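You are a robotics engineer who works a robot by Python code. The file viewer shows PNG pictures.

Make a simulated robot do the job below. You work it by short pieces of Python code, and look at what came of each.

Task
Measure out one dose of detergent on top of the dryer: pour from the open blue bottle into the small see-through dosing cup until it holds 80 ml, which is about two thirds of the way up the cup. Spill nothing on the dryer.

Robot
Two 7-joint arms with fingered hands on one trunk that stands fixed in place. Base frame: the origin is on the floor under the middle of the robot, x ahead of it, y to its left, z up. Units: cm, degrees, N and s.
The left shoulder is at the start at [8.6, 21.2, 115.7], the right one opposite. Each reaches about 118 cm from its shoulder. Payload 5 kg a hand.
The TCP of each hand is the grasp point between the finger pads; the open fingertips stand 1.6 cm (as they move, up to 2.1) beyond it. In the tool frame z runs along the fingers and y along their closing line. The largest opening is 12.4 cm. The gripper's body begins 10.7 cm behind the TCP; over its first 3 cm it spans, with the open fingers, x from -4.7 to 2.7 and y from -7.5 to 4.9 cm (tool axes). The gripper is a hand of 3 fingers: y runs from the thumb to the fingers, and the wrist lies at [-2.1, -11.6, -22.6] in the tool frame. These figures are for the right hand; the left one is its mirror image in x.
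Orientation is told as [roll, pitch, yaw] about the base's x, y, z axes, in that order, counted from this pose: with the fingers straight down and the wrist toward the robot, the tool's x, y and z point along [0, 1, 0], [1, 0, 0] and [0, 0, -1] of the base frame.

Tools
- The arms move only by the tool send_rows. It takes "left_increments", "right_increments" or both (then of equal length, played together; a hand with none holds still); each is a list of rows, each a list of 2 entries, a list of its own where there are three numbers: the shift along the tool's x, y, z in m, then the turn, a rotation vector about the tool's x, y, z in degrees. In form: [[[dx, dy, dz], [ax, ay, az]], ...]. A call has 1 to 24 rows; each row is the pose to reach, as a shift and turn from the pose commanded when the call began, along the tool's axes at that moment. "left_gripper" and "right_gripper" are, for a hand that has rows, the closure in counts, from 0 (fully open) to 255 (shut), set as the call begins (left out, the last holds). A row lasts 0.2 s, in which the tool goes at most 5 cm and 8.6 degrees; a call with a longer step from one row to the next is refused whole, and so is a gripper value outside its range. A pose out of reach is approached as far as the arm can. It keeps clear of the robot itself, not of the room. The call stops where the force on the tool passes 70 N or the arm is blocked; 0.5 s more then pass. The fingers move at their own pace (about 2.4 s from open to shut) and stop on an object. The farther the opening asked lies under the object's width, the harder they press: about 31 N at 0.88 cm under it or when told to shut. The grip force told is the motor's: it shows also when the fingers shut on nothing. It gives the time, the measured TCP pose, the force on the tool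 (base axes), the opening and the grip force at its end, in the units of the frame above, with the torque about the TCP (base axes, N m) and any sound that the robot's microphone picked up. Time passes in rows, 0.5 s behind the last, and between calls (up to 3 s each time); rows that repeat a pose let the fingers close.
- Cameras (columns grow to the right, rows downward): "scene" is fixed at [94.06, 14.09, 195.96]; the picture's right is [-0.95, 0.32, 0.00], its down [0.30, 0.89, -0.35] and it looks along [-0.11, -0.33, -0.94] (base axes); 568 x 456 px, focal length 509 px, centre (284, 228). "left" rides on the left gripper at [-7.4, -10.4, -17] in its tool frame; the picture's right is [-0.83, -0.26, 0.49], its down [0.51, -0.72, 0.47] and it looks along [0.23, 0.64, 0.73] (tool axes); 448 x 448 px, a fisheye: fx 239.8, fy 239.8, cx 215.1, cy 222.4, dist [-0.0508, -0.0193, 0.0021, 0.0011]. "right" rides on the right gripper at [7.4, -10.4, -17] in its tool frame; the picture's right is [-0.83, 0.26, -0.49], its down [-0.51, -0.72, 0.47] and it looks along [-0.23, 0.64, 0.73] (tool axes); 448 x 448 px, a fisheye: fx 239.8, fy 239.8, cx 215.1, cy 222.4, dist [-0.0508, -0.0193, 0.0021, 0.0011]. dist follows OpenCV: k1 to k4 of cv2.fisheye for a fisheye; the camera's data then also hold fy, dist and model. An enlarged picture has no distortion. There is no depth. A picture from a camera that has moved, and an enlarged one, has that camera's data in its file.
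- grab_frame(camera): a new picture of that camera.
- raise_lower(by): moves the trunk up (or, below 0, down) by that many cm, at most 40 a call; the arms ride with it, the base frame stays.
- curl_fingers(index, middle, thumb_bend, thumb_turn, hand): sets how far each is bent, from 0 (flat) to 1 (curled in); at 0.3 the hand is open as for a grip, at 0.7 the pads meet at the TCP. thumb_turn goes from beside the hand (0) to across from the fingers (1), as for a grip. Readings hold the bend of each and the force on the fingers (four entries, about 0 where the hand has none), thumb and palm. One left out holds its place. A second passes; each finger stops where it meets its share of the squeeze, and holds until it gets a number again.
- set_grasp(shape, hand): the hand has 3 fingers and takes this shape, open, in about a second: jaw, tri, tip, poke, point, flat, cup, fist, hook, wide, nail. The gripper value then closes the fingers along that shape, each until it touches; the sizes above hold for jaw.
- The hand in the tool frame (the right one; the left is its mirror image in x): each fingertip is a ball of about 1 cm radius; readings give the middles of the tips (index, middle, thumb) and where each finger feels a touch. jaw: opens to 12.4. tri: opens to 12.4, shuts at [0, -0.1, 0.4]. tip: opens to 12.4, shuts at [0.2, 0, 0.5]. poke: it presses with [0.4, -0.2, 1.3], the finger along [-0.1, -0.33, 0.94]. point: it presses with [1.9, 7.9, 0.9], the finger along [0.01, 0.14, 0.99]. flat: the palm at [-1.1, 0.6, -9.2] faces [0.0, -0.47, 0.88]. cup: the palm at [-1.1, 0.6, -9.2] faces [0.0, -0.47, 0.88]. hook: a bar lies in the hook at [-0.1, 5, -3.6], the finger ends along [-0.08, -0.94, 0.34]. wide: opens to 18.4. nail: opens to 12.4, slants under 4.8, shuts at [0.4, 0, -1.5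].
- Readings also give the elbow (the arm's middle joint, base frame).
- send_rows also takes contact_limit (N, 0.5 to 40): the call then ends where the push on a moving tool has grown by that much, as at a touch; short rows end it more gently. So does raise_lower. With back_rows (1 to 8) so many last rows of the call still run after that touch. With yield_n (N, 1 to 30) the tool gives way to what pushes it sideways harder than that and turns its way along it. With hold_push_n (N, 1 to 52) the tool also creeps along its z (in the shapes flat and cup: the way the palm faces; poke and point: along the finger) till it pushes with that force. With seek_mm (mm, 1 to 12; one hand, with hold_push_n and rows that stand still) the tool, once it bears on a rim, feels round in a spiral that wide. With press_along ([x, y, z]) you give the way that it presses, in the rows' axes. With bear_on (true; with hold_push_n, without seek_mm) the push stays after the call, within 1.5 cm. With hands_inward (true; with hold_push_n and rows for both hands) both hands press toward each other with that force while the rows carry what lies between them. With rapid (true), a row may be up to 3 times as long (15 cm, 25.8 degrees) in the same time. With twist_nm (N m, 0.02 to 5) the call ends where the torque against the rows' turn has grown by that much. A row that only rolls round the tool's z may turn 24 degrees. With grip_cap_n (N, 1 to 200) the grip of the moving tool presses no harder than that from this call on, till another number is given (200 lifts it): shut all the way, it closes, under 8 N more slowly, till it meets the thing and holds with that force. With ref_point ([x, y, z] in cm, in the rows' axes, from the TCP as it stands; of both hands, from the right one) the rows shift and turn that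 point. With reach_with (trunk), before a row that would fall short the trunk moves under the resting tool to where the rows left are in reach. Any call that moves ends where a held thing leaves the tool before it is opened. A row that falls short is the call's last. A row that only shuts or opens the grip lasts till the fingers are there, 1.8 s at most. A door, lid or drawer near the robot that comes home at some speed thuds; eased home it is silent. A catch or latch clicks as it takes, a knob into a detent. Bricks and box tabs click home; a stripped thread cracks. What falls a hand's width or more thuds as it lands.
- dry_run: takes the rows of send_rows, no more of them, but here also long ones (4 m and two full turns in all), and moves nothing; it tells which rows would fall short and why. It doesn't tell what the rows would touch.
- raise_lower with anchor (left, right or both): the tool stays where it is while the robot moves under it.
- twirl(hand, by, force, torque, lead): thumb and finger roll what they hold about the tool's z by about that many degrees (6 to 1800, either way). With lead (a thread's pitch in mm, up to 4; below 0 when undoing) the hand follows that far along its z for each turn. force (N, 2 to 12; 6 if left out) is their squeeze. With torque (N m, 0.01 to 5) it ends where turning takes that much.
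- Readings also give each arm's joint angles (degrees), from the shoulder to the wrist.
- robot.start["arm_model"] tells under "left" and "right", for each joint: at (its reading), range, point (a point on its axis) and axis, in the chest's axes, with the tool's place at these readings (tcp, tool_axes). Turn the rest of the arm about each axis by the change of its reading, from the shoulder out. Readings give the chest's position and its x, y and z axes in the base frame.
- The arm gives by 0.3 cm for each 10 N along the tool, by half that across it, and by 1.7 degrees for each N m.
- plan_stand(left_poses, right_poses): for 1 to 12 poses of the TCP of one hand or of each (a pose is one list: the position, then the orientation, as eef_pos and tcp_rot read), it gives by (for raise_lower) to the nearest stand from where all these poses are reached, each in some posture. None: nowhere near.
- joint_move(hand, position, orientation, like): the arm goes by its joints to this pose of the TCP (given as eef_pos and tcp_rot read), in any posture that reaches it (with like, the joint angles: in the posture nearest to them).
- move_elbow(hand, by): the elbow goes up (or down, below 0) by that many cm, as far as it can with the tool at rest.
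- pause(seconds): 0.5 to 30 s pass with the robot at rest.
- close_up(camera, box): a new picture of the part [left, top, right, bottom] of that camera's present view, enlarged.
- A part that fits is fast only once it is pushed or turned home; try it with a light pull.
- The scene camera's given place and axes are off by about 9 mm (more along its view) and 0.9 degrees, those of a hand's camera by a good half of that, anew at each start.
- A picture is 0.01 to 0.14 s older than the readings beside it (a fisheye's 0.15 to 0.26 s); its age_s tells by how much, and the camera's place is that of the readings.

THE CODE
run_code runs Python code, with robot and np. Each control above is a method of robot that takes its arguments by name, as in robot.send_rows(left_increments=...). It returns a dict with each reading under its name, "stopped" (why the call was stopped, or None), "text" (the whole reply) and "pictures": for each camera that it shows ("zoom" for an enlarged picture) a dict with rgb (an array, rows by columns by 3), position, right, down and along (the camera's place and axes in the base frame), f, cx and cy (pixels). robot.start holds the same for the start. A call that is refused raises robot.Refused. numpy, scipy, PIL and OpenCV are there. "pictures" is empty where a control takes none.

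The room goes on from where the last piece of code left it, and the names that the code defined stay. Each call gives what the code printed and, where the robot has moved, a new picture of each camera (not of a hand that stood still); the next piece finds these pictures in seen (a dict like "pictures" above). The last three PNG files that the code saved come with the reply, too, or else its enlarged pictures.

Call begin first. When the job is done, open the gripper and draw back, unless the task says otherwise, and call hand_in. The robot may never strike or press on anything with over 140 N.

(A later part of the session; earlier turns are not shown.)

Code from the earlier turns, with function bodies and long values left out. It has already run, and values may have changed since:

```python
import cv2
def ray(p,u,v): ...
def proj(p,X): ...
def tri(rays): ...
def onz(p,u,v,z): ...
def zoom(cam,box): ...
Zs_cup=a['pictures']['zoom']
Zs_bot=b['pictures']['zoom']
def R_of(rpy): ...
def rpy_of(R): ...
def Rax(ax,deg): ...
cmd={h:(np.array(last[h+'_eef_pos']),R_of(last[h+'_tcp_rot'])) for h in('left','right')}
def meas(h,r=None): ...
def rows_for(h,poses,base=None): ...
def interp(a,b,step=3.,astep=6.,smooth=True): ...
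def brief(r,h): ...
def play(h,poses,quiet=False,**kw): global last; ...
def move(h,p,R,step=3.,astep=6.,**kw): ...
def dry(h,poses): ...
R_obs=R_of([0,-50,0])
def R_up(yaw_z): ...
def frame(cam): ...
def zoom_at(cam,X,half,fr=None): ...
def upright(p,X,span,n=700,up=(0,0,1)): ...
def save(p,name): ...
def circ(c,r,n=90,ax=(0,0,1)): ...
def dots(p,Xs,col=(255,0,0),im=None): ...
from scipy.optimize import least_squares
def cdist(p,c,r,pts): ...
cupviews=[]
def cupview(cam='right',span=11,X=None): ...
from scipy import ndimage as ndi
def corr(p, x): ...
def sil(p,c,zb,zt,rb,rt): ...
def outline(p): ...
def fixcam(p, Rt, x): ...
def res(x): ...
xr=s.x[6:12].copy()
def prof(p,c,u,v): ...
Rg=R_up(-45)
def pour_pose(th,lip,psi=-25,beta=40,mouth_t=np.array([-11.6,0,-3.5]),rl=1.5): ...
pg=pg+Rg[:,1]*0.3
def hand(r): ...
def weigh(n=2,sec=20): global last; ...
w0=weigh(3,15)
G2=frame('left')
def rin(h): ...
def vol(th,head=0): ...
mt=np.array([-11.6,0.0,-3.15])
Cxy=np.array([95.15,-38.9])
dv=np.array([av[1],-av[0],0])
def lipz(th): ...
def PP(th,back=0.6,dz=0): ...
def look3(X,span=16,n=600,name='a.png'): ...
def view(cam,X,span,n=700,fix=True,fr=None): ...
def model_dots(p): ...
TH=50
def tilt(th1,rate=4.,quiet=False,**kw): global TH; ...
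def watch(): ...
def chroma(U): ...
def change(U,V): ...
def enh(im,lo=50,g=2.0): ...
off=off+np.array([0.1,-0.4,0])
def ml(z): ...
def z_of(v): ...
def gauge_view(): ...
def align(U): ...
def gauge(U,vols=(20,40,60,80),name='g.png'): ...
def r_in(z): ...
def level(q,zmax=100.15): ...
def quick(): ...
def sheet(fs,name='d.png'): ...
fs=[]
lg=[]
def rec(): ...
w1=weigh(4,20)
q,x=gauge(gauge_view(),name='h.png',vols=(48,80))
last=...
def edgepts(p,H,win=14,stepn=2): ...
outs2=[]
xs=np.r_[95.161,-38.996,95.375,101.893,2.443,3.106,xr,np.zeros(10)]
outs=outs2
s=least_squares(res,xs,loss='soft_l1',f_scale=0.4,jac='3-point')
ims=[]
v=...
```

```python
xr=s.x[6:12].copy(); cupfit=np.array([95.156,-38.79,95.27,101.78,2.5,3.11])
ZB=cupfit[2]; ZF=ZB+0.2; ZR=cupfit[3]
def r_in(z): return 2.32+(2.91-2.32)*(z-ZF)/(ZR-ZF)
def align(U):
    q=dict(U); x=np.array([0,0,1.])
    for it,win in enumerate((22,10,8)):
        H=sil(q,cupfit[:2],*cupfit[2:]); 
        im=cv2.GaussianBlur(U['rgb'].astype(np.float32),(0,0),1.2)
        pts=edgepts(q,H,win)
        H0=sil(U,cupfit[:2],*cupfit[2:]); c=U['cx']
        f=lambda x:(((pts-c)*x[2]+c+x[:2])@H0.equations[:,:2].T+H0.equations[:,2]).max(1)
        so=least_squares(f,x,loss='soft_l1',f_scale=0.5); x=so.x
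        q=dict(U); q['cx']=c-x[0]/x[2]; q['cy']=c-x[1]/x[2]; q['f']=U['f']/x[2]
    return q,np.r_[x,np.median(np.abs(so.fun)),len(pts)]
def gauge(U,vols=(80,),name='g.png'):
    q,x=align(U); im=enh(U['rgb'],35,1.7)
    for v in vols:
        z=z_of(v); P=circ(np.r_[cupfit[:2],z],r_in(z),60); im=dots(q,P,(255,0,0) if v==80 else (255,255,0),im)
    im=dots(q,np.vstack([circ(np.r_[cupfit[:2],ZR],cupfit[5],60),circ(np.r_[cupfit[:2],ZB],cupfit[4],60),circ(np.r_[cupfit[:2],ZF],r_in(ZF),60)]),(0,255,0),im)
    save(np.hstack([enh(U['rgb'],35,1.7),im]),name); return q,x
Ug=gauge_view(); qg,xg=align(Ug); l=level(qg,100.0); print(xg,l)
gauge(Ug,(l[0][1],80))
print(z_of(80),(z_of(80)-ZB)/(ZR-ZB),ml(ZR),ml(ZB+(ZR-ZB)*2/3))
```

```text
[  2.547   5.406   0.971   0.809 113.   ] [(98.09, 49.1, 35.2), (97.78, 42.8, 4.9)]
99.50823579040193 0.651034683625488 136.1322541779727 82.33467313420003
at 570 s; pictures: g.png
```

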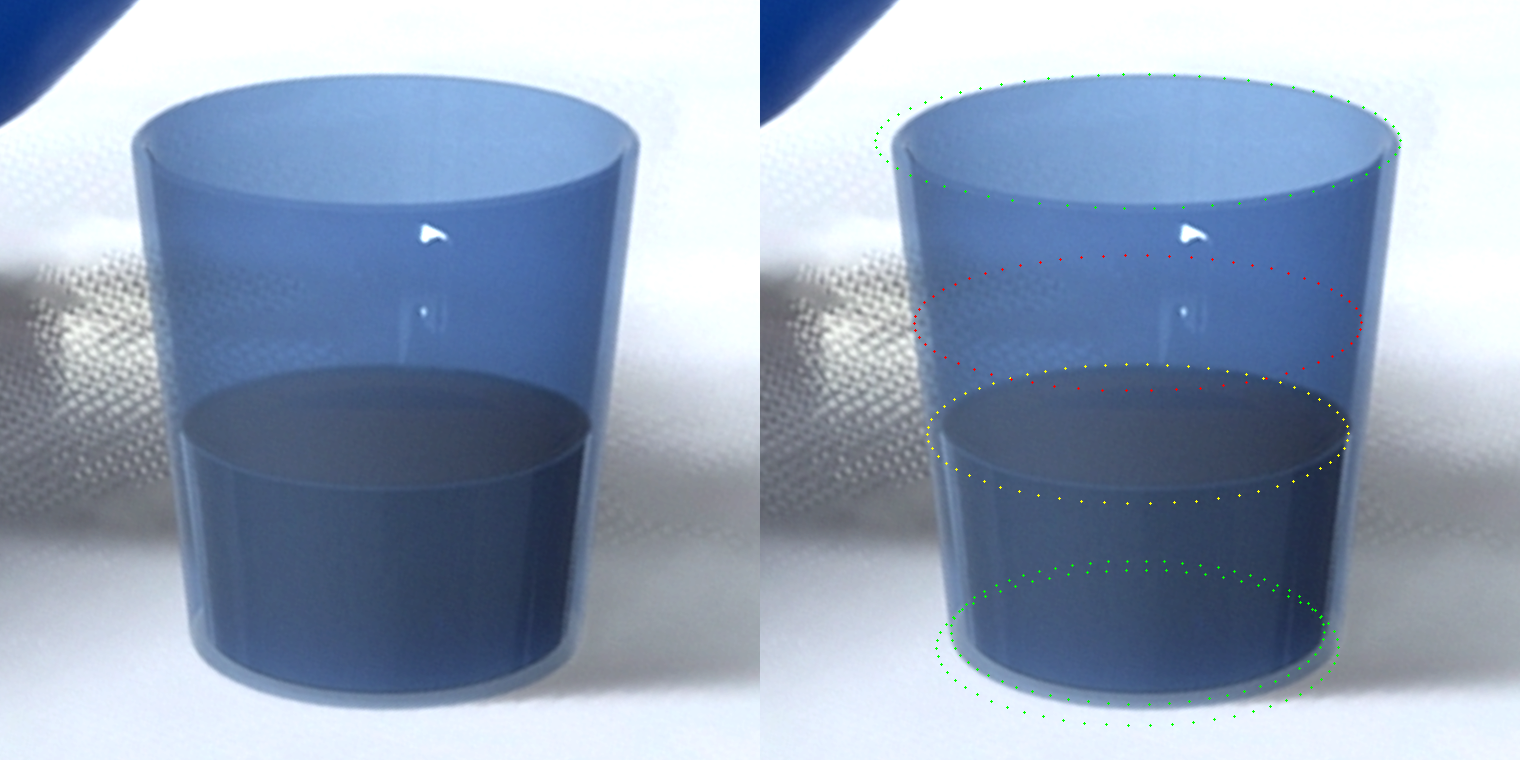

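```python
def align(U,ext=None):
    H0=sil(U,cupfit[:2],*cupfit[2:]); c=U['cx']; P=H0.points
    if ext is None: x=np.r_[align.x]
    else: x=np.array([(P[:,0].min()+P[:,0].max()-ext[0]-ext[2])/2,(P[:,1].min()+P[:,1].max()-ext[1]-ext[3])/2,1.])
    def mk(x):
        q=dict(U); q['cx']=c-x[0]/x[2]; q['cy']=c-x[1]/x[2]; q['f']=U['f']/x[2]; return q
    for win in (7,6):
        pts=edgepts(mk(x),sil(mk(x),cupfit[:2],*cupfit[2:]),win)
        f=lambda x:(((pts-c)*x[2]+c+x[:2])@H0.equations[:,:2].T+H0.equations[:,2]).max(1)
        so=least_squares(f,x,loss='soft_l1',f_scale=0.5); x=so.x
    align.x=x
    return mk(x),np.r_[x,np.median(np.abs(so.fun)),len(pts)]
qg,xg=align(Ug,(133,74,639,708)); l=level(qg,100.0); print(xg,l)
gauge(Ug,(l[0][1],80),'h.png')
def quick():
    U=watch(); q=dict(U); k=U['f']/Ug['f']
    # same correction, about the gauge view's centre
    cc=proj(U,np.r_[cupfit[:2],98.8])[0]
    q['f']=U['f']/xg[2]; q['cx']=cc[0]+(U['cx']-cc[0])/xg[2]-xg[0]*k/xg[2]; q['cy']=cc[1]+(U['cy']-cc[1])/xg[2]-xg[1]*k/xg[2]
    return U,level(q,99.95)
print(quick()[1])
```

```text
[ -4.98   12.856   0.998   0.625 177.   ] [(98.0, 47.3, 35.9), (97.67, 40.6, 5.2)]
[(98.01, 47.5, 36.7), (97.69, 41.0, 8.6)]
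at 570 s; pictures: h.png
```

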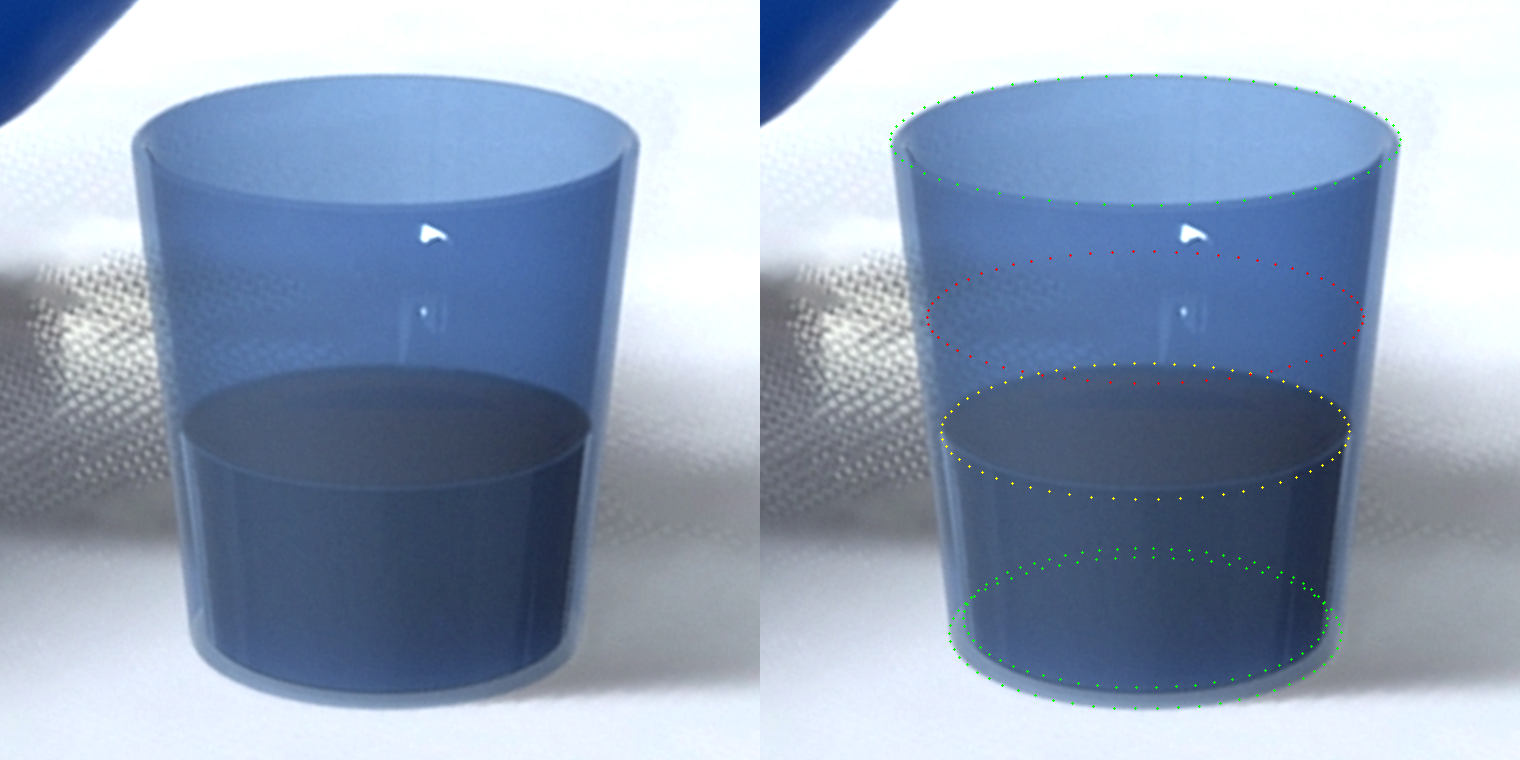

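```python
fs=[]; lg=[]
def rec():
    U,l=quick(); fs.append(U); lg.append((last['clock'],round(TH,2),l[0][1],l[0][2])); print(lg[-1]); return l[0][1]
target=81.0
r=tilt(91.3,6,quiet=True); v=rec()
for i in range(22):
    a_=np.array(lg[-4:])
    if len(a_)>=3:
        k=np.polyfit(a_[:,0]-a_[-1,0],a_[:,2],1); rate=max(k[0],0); ve=0.5*(k[1]+v)
    else: rate=3.; ve=v
    rem=target-(ve+1.15*max(rate,2.5))
    if rem<max(rate,2.5)*0.45 or lg[-1][3]<15: break
    d=0.35 if rate<2.5 else 0.15 if rate<4 else 0.0
    if len(lg)<3: d=0.1
    r=tilt(min(TH+d,94),2,quiet=True); v=rec()
print('stop',rate,ve)
r=tilt(82,10,quiet=True); rec()
last=robot.pause(seconds=1); rec()
last=robot.pause(seconds=2); rec()
sheet(fs[:3]+fs[3:][-9:])
q,x=gauge(gauge_view(),(80,),'g.png'); print(x,level(q,100.0))
```

```text
(571.9, 91.3, 47.3, 35.7)
(572.6, 91.4, 50.4, 38.8)
(573.2, 91.5, 52.1, 39.1)
(574.0, 91.65, 54.8, 39.4)
(574.7, 91.8, 56.3, 38.6)
(575.3, 91.95, 58.4, 38.8)
(575.9, 92.1, 60.7, 37.3)
(576.7, 92.25, 63.8, 36.8)
(577.3, 92.4, 65.7, 37.9)
(578.0, 92.55, 68.4, 36.4)
(579.0, 92.7, 72.1, 35.6)
(579.9, 92.85, 76.9, 36.9)
stop 4.245501285347007 76.70321336760921
(581.9, 82, 82.3, 39.9)
(583.2, 82, 81.2, 40.0)
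(585.2, 82, 81.0, 39.9)
[ -4.609  12.804   0.998   0.503 178.   ] [(99.53, 80.5, 39.0), (99.31, 75.5, 8.8)]
at 585 s; pictures: scene, d.png, g.png
```

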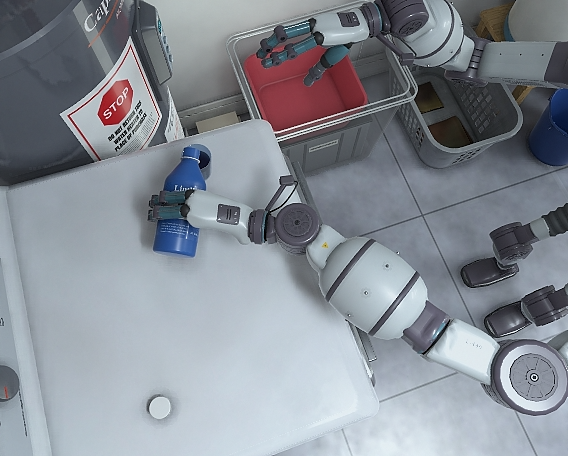

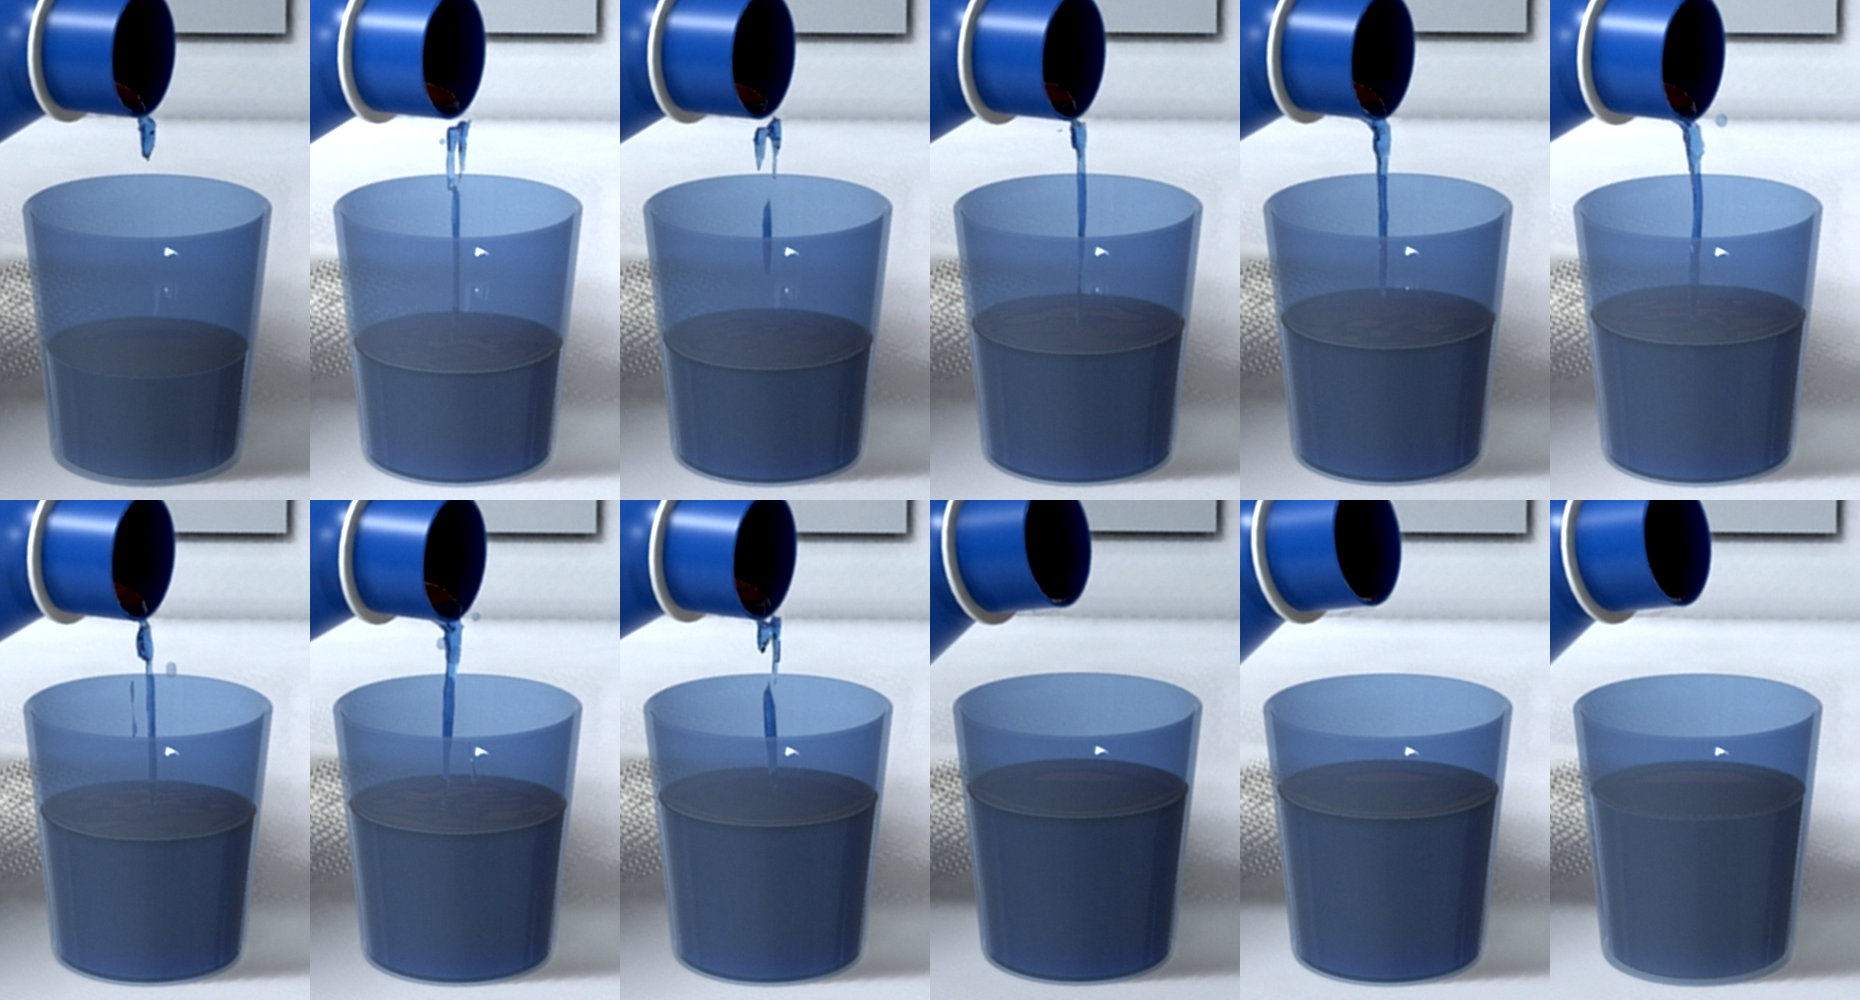

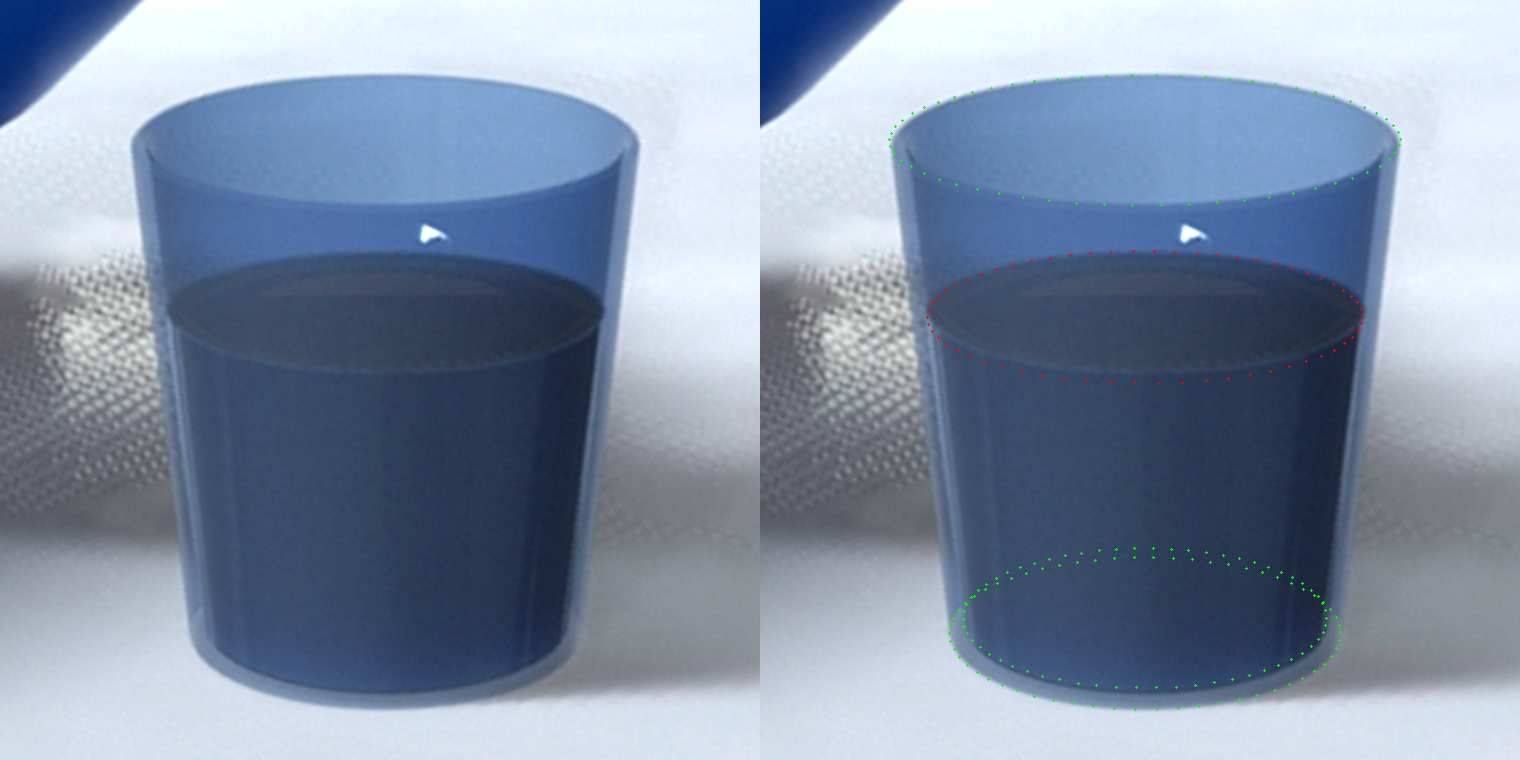

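```python
w2=weigh(8,25); print('second pour g',(w2[2]+3.417)/9.81*1000,'total g',(w2[2]+3.83)/9.81*1000)
q,x=gauge(gauge_view(),(80,),'h.png'); print(x,level(q,100.0))
```

```text
weigh [-3.09 -3.11 -3.1  -3.05 -3.03 -3.11 -2.99 -3.12] [ 0.004  0.006 -3.075]
second pour g 34.86238532110092 total g 76.96228338430177
[ -4.699  12.803   0.998   0.707 173.   ] [(99.52, 80.3, 39.2), (99.31, 75.5, 9.1)]
at 785 s; pictures: scene, h.png
```

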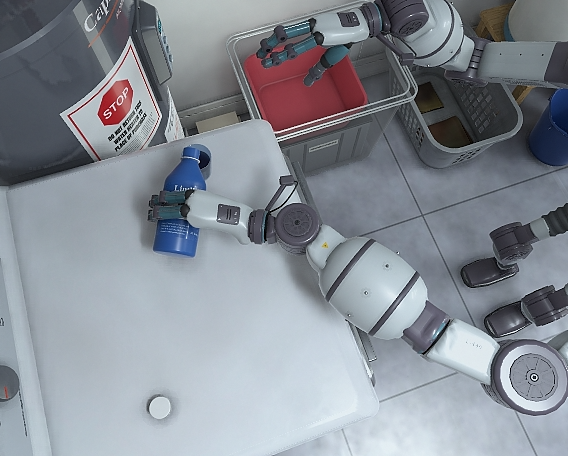

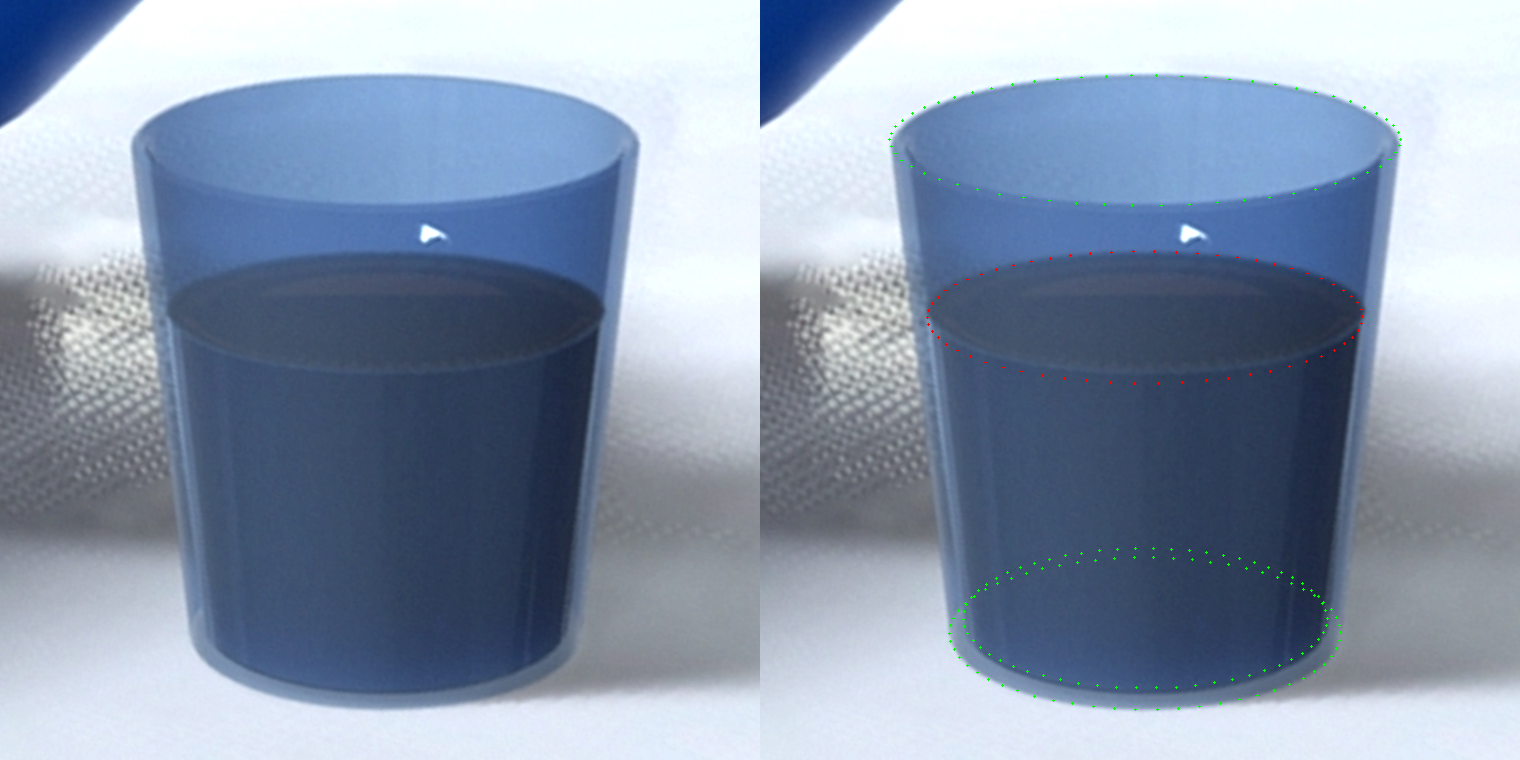

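```python
r=tilt(68,5); 
r=play('left',[PP(t,dz=(68-t)/18) for t in np.linspace(68,50,16)[1:]]); TH=50
last=robot.pause(seconds=2)
save(view('right',np.r_[Cxy,106],26),'b.png')
lip1=np.r_[Cxy,lipz(50)+1]-dv*0.6+off; lip0=np.array([99,-20,123.])
path=[]
for s_ in np.linspace(0,1,41)[1:]:
    s_=1-(3*s_*s_-2*s_**3); th=50*s_
    lip=lip0+(lip1-lip0)*s_; lip[2]=max(lip[2],lipz(th)+0.8)
    path.append(pour_pose(th,lip,mouth_t=mt))
r=play('left',path); hand(r)
r=move('left',pg+[0,0,7],Rg,step=2,astep=3)
r=move('left',pg+[0,0,1.5],Rg,step=1); hand(r)
save(np.hstack([G2['rgb'],frame('left')['rgb']]),'a.png')
```

```text
left t 788.5 pos [102.63, -29.43, 103.18] rot [-32.2, -45.0, -1.1] F [0.1, -0.2, -2.5] T [-0.12, -0.01, -0.03] open 6.33 grip 23.5 q [110.2, 3.1, -79.2, 62.8, -4.8, -32.5, 101.4] elbow [55.7, 20.22, 106.27] stopped None
left t 792.0 pos [101.77, -31.3, 106.21] rot [-52.3, -36.0, 12.2] F [0.0, -1.5, -3.0] T [-0.13, 0.0, 0.02] open 6.33 grip 23.7 q [107.4, 1.8, -72.0, 63.3, -3.7, -32.2, 110.4] elbow [55.29, 19.21, 104.52] stopped None
left t 802.4 pos [100.92, -21.46, 111.5] rot [-90.1, 0.1, 24.8] F [-1.0, 0.1, -3.7] T [-0.08, -0.05, 0.03] open 6.33 grip 23.6 q [94.0, 6.8, -50.2, 74.9, 3.6, -30.4, 132.5] elbow [51.91, 23.84, 94.91] stopped None
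{'left_opening': 6.33, 'left_grip_force': 23.6, 'left_bend': [0.5, 0.54, 0.57, 1.0], 'left_finger forces': [13.6, 9.7, 0.0, 0.0, 23.8, 0.0], 'left_fingertips': [[-0.82, 3.94, 0.66], [1.72, 3.02, 1.0], [0.1, -3.85, 0.47]], 'left_touch': [[-1.12, 4.29, -3.17], [1.78, 3.87, -1.4], [-0.06, -3.65, -2.83]]}
left t 807.6 pos [101.81, 6.43, 111.26] rot [-90.2, 0.3, 44.8] F [-0.5, 0.5, -3.3] T [-0.1, -0.03, 0.04] open 6.33 grip 23.3 q [85.2, 24.5, -39.9, 91.1, -3.0, -42.2, 137.3] elbow [45.55, 38.84, 90.71] stopped None
left t 809.7 pos [101.63, 6.31, 105.83] rot [-90.2, 0.3, 44.7] F [-0.9, 0.6, -4.2] T [-0.04, -0.09, 0.01] open 6.33 grip 23.1 q [80.7, 23.7, -39.3, 89.9, -8.0, -38.5, 139.6] elbow [43.67, 38.28, 88.18] stopped None
{'left_opening': 6.33, 'left_grip_force': 23.1, 'left_bend': [0.5, 0.54, 0.57, 1.0], 'left_finger forces': [13.7, 9.7, 0.1, 0.0, 23.7, 0.0], 'left_fingertips': [[-0.81, 3.97, 0.63], [1.72, 3.02, 1.0], [0.1, -3.85, 0.47]], 'left_touch': [[-1.09, 4.17, -3.27], [1.8, 3.89, -1.38], [0.04, -3.67, -2.89]]}
at 810 s; pictures: scene, left, b.png, a.png
```

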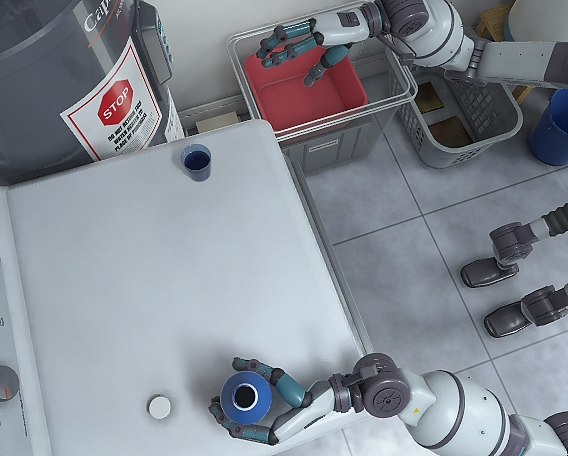

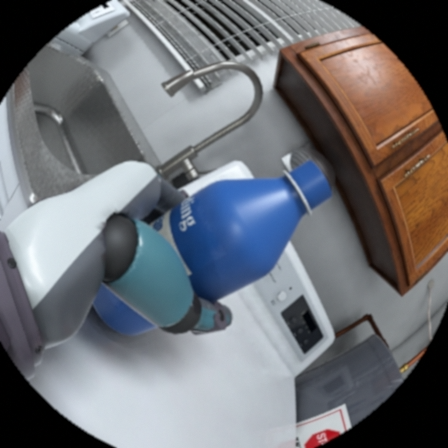

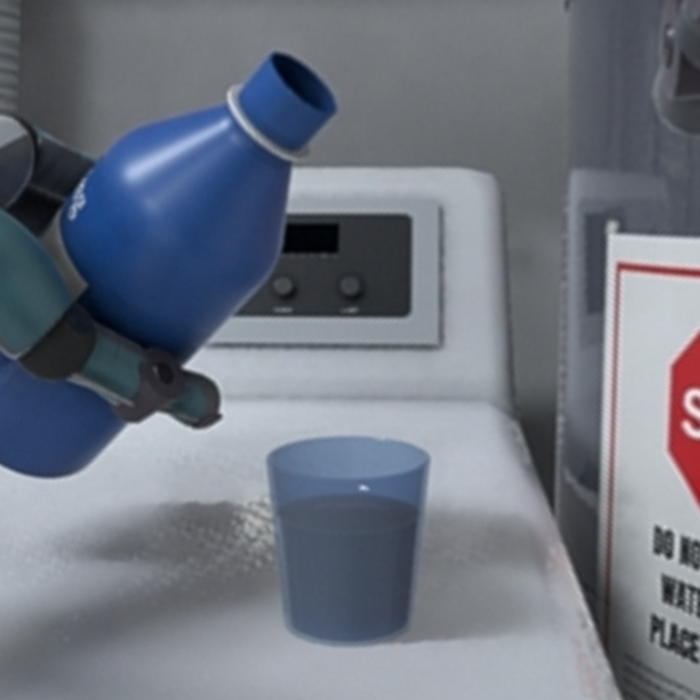

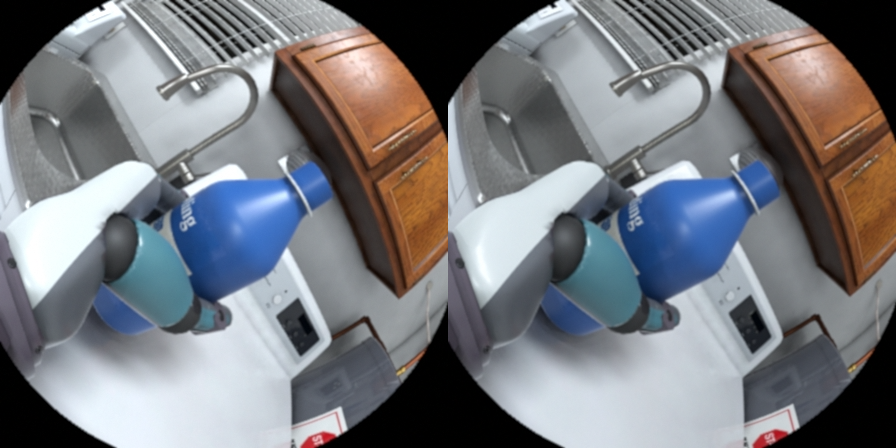

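```python
r=play('left',interp(cmd['left'],(pg+[0,0,-0.3],Rg),step=0.15,smooth=False),contact_limit=3.5)
last=robot.pause(seconds=2); brief(last,'left'); print(last['left_mean force'])
```

```text
STOPPED clock: 812.4
left_eef_pos: [101.61, 6.29, 104.71]
left_tcp_rot: [-90.0, 0.2, 44.9]
left_contact_force: [0.4, 0.1, -0.9]
left_ft_torque: [-0.02, -0.07, -0.02]
left_opening: 6.33
left_grip_force: 23.2
left_shape: fingers
left_bend: [0.5, 0.54, 0.57, 1.0]
left_finger forces: [13.6, 9.7, 0.0, 0.0, 23.7, 0.0]
left_fingertips: [[-0.81, 3.97, 0.63], [1.72, 3.02, 1.0], [0.1, -3.85, 0.47]]
left_touch: [[-1.12, 4.21, -3.27], [1.85, 3.91, -1.44], [-0.12, -3.65, -2.98]]
left_joint angles: [79.7, 23.1, -38.7, 89.3, -9.0, -37.6, 139.4]
left_elbow: [43.63, 37.72, 87.06]
right_eef_pos: [72.13, -47.7, 108.9]
right_tcp_rot: [-0.2, -50.0, 0.5]
right_contact_force: [-0.6, 0.9, -0.1]
right_ft_torque: [0.0, 0.0, -0.02]
right_opening: 12.38
right_grip_force: 0.1
right_shape: jaw
right_bend: [0.3, 0.3, 0.3, 0.97]
right_finger forces: [0.0, 0.0, 0.0, 0.0, 0.0, 0.0]
right_fingertips: [[0.87, 7.11, 0.4], [-1.61, 7.17, 0.51], [0.05, -7.17, 0.25]]
right_joint angles: [42.5, 41.4, 23.6, 125.8, 40.5, -54.7, 9.7]
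right_elbow: [17.85, -53.89, 81.72]
left joints allow a turn about the tool's z of: [330.0, -200.0]
trunk travel left (down, up): [-35.0, 21.4]
chest position: [6.98, -0.09, 116.9]
chest axes: [[0.8427, 0.0, -0.5384], [0.0, 1.0, 0.0], [0.5384, 0.0, 0.8427]]
stopped in row 11 (left hand): the force on the tool changed by as much as was asked; the commanded pose now lies on the row's line, as far along as the tool got
left t 814.4 pos [101.62, 6.29, 104.72] rot [-90.1, 0.3, 44.9] F [0.1, -0.1, -2.2] T [-0.02, -0.04, 0.03] open 6.33 grip 23.7 q [79.6, 23.1, -38.7, 89.3, -9.0, -37.5, 139.5] elbow [43.63, 37.72, 87.06] stopped None
[-0.23, 0.03, -2.03]
at 814 s; pictures: scene, left
```

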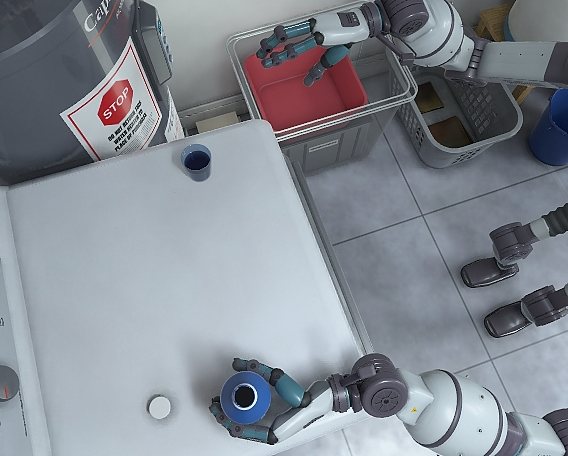

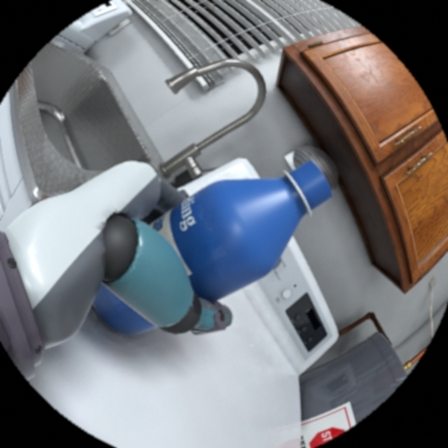

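```python
p,R=cmd['left']
r=move('left',p+[0,0,-0.2],R,step=0.07)
last=robot.pause(seconds=1.5); print(last['left_mean force'])
if last['left_mean force'][2]>-1.0:
    r=play('left',[cmd['left']]*5,grip_cap_n=6); hand(r)
    r=play('left',[cmd['left']]*12,left_gripper=0); hand(r)
z=zoom('scene',[185,335,335,456]); save(cv2.resize(z['rgb'],None,fx=1.5,fy=1.5),'a.png')
```

```text
left t 815.5 pos [101.62, 6.15, 104.51] rot [-90.1, 0.1, 44.8] F [-0.3, -1.0, 3.0] T [0.14, -0.04, 0.05] open 6.33 grip 23.7 q [79.6, 23.0, -38.7, 89.2, -9.2, -37.4, 139.3] elbow [43.32, 37.97, 86.98] stopped None
[-0.08, -0.3, 2.77]
left t 818.1 pos [101.63, 6.15, 104.49] rot [-90.1, 0.1, 44.8] F [-0.1, -0.5, 2.2] T [0.09, -0.06, -0.02] open 6.56 grip 11.0 q [79.6, 23.1, -38.7, 89.2, -9.2, -37.4, 139.3] elbow [43.32, 37.97, 86.98] stopped None
{'left_mean force': [0.08, -0.55, 2.38], 'left_opening': 6.56, 'left_grip_force': 11.0, 'left_bend': [0.5, 0.54, 0.57, 1.0], 'left_finger forces': [5.8, 4.9, 0.0, 0.0, 11.1, 0.0], 'left_fingertips': [[-0.94, 4.01, 0.54], [1.72, 3.02, 1.0], [0.06, -4.0, 0.47]], 'left_touch': [[-1.2, 4.2, -3.19], [1.82, 3.9, -1.37], [-0.15, -3.68, -2.97]]}
left t 825.5 pos [101.77, 6.25, 104.24] rot [-90.0, 0.3, 44.8] F [-0.8, 0.4, 0.3] T [-0.01, -0.04, -0.02] open 11.84 grip 0.1 q [79.4, 23.0, -38.6, 89.2, -9.1, -37.3, 139.4] elbow [43.23, 38.03, 86.86] stopped None
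{'left_mean force': [0.0, -0.15, 0.33], 'left_opening': 11.84, 'left_grip_force': 0.1, 'left_bend': [0.3, 0.3, 0.33, 0.97], 'left_finger forces': [0.1, 0.1, 0.0, 0.0, 0.1, 0.0], 'left_fingertips': [[-0.84, 7.05, 0.42], [1.57, 7.1, 0.51], [-0.02, -7.3, 0.17]]}
at 826 s; pictures: scene, left, a.png
```

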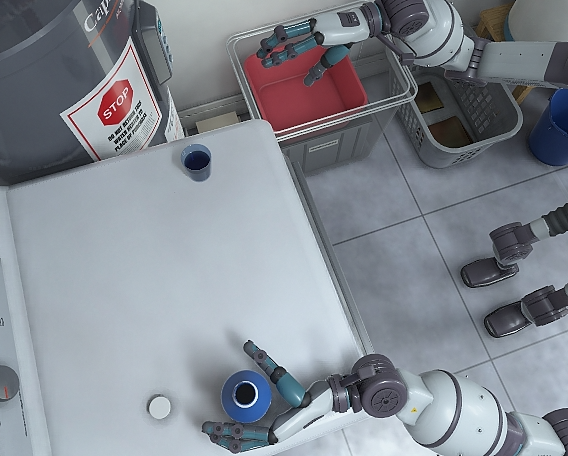

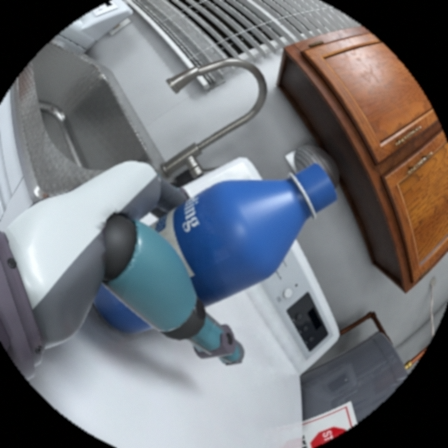

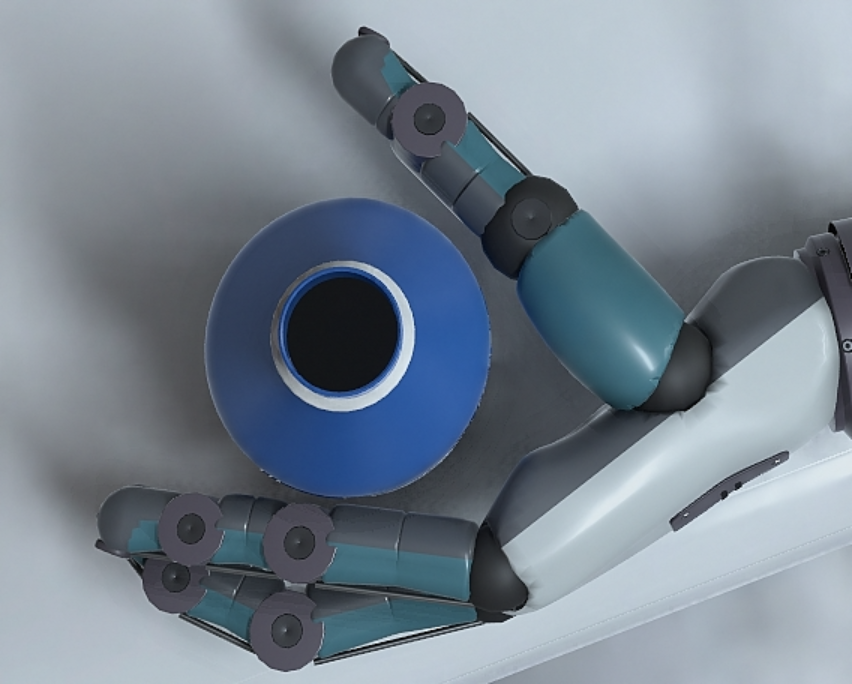

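```python
p,R=cmd['left']
r=move('left',p-Rg[:,2]*13+[0,0,1],Rg,step=1.2,contact_limit=4)
if not r['stopped']:
    r=move('left',[74,24,118],Rg,step=2.5)
last=robot.pause(seconds=2)
q,x=gauge(gauge_view(),(80,),'g.png'); print(x,level(q,100.0))
z1=zoom('scene',[150,120,250,200]); z2=zoom('scene',[110,180,330,356])
save(np.hstack([z1['rgb'],z2['rgb']]),'a.png')
save(view('right',np.array([95,-36,97.]),22),'b.png')
```

```text
left t 831.5 pos [92.37, 15.48, 105.16] rot [-89.8, -0.1, 44.8] F [0.2, -0.5, 0.3] T [-0.02, 0.0, 0.02] open 11.84 grip 0.0 q [71.1, 36.9, -34.3, 106.2, -3.1, -40.4, 139.8] elbow [35.75, 48.22, 86.99] stopped None
left t 834.9 pos [73.83, 23.93, 117.83] rot [-89.8, -0.1, 44.9] F [-0.7, 0.4, -0.2] T [-0.01, 0.0, 0.02] open 11.84 grip 0.1 q [64.0, 61.3, -21.2, 134.3, 13.0, -52.4, 146.0] elbow [24.15, 62.55, 96.63] stopped None
[ -7.63   12.19    0.998   0.473 199.   ] [(99.52, 80.3, 39.9), (99.31, 75.5, 11.2)]
at 837 s; pictures: scene, left, g.png, a.png, b.png
```

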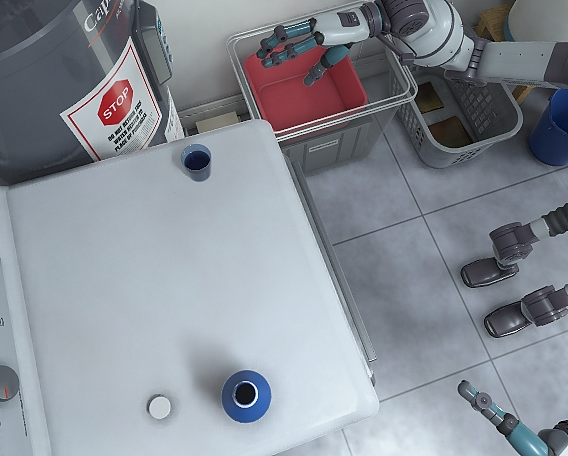

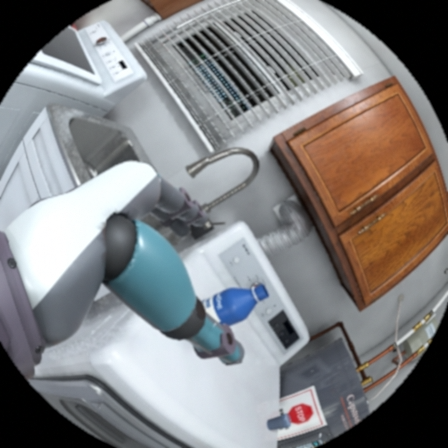

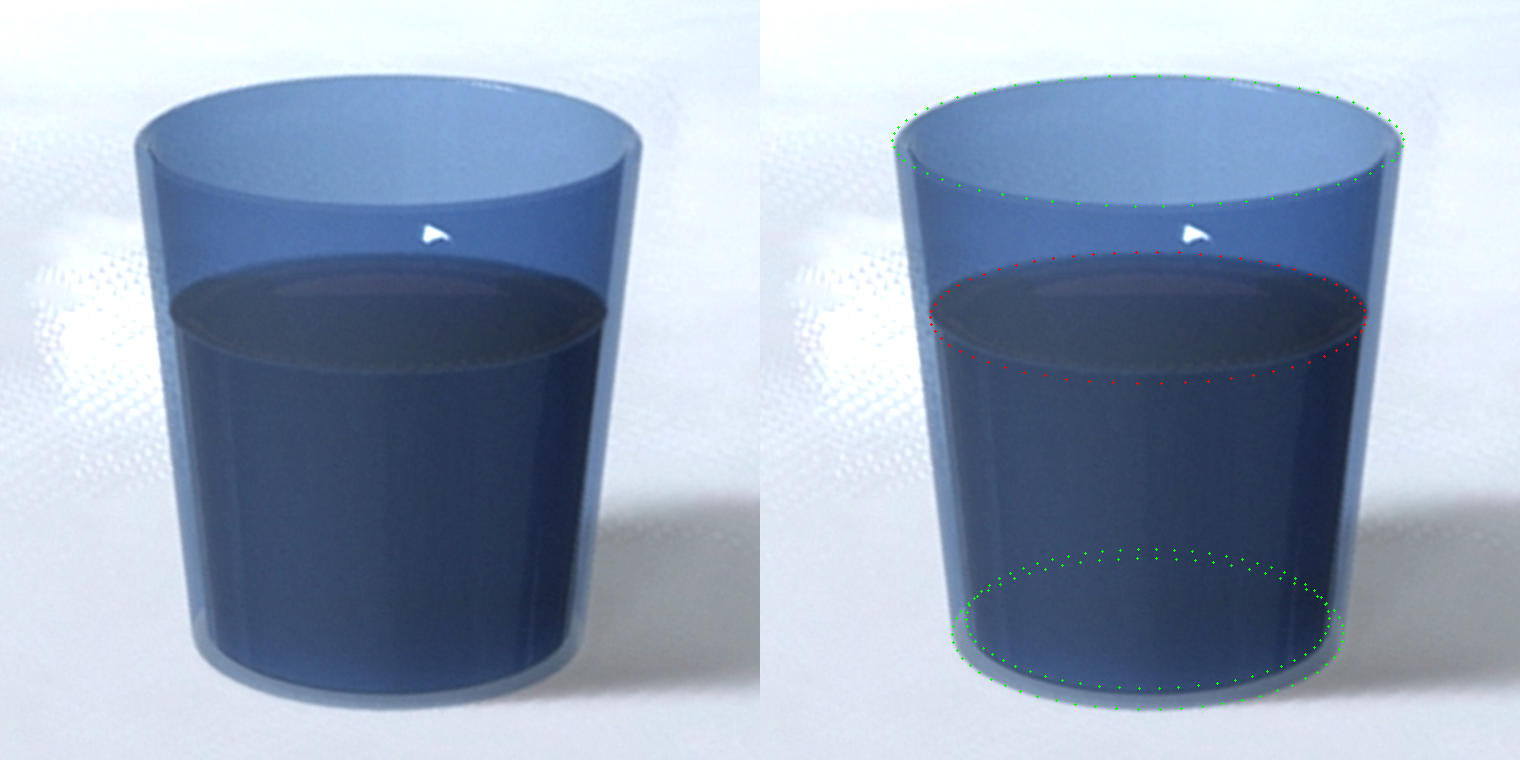

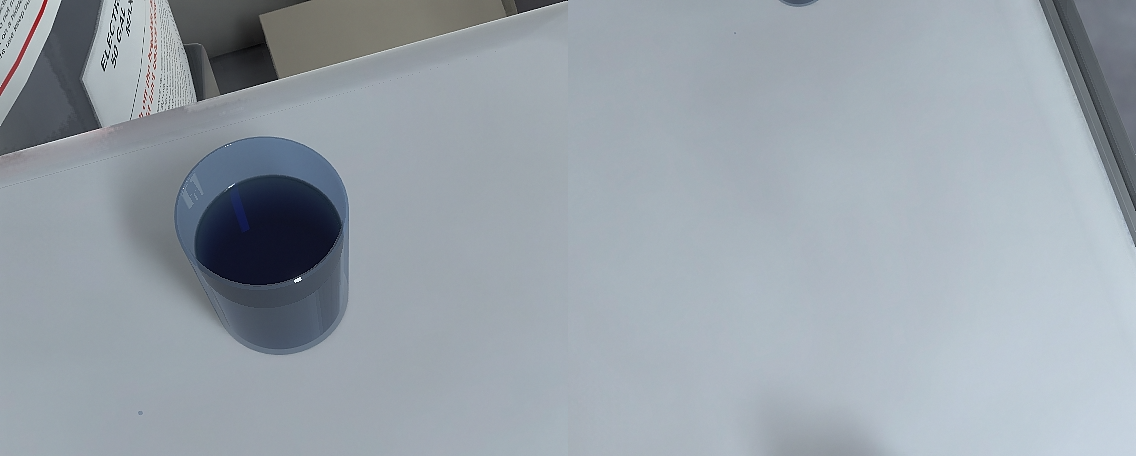

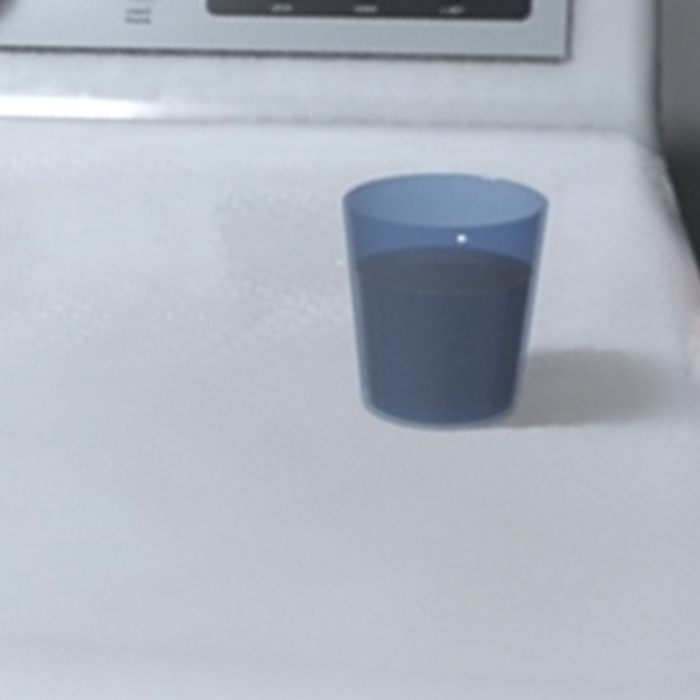

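```python
r=move('right',[64,-44,116],R_obs)
z=zoom('scene',[160,120,240,200])
save(np.hstack([Zs_cup['rgb'],z['rgb']]),'a.png')
z2=zoom('scene',[200,350,300,450])
save(np.hstack([Zs_bot['rgb'],z2['rgb']]),'b.png')
```

```text
right t 838.6 pos [64.02, -43.87, 116.05] rot [-0.2, -50.0, 0.4] F [0.3, 0.4, -0.2] T [-0.01, 0.0, 0.0] open 12.38 grip 0.1 q [43.4, 45.2, 29.4, 137.8, 42.9, -67.1, 18.3] elbow [17.8, -56.53, 84.41] stopped None
at 839 s; pictures: scene, right, a.png, b.png
```

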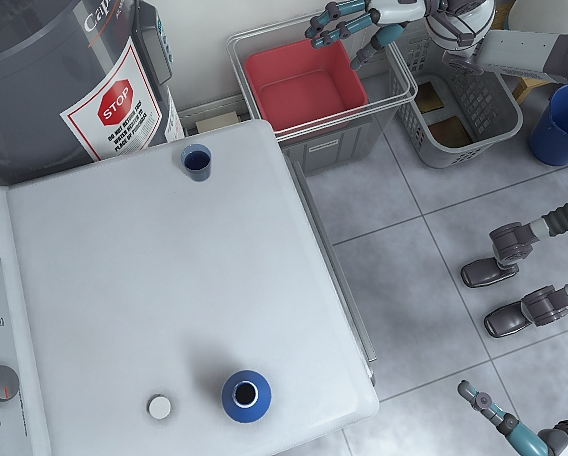

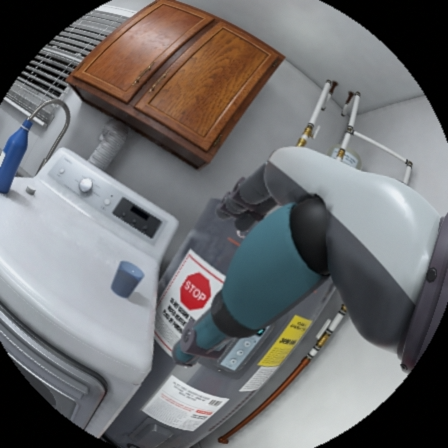

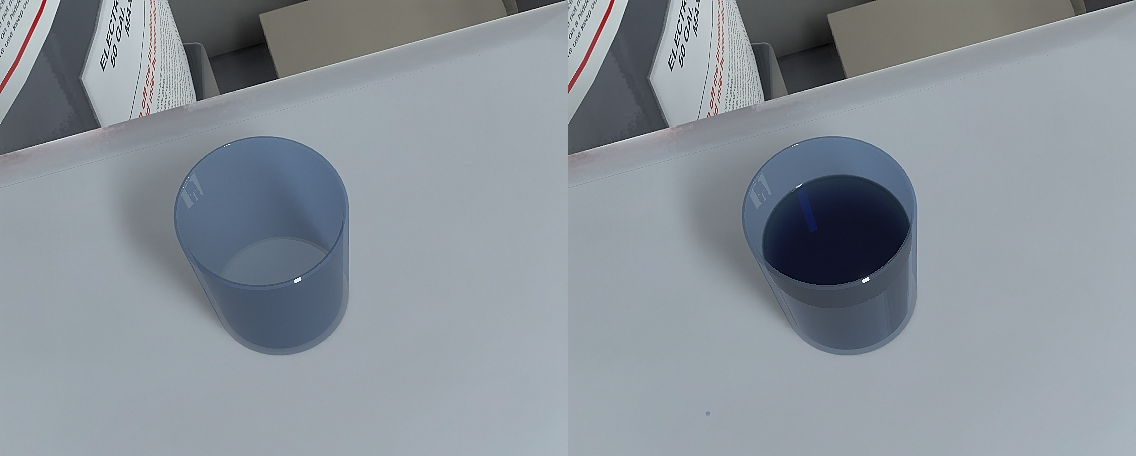

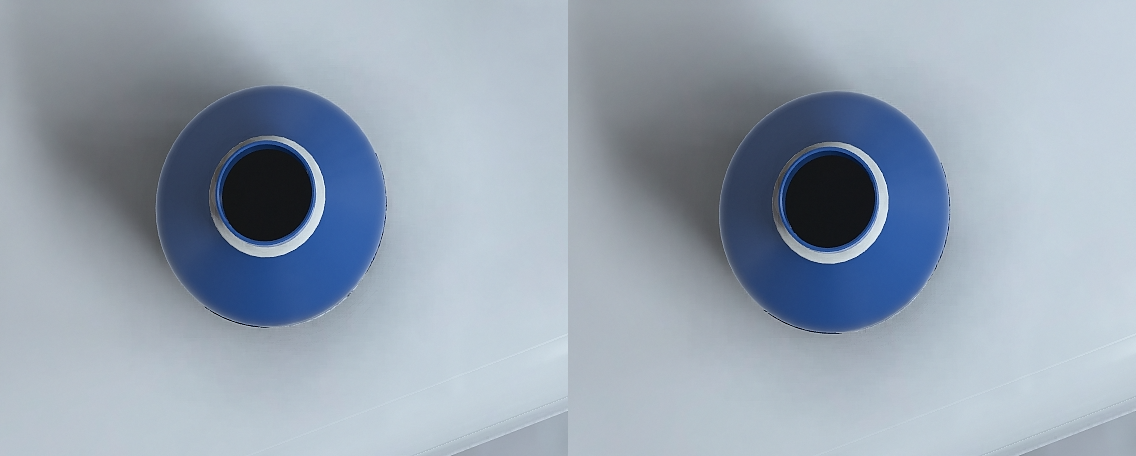

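Request:
hand_in()

```text
Handed in.
```

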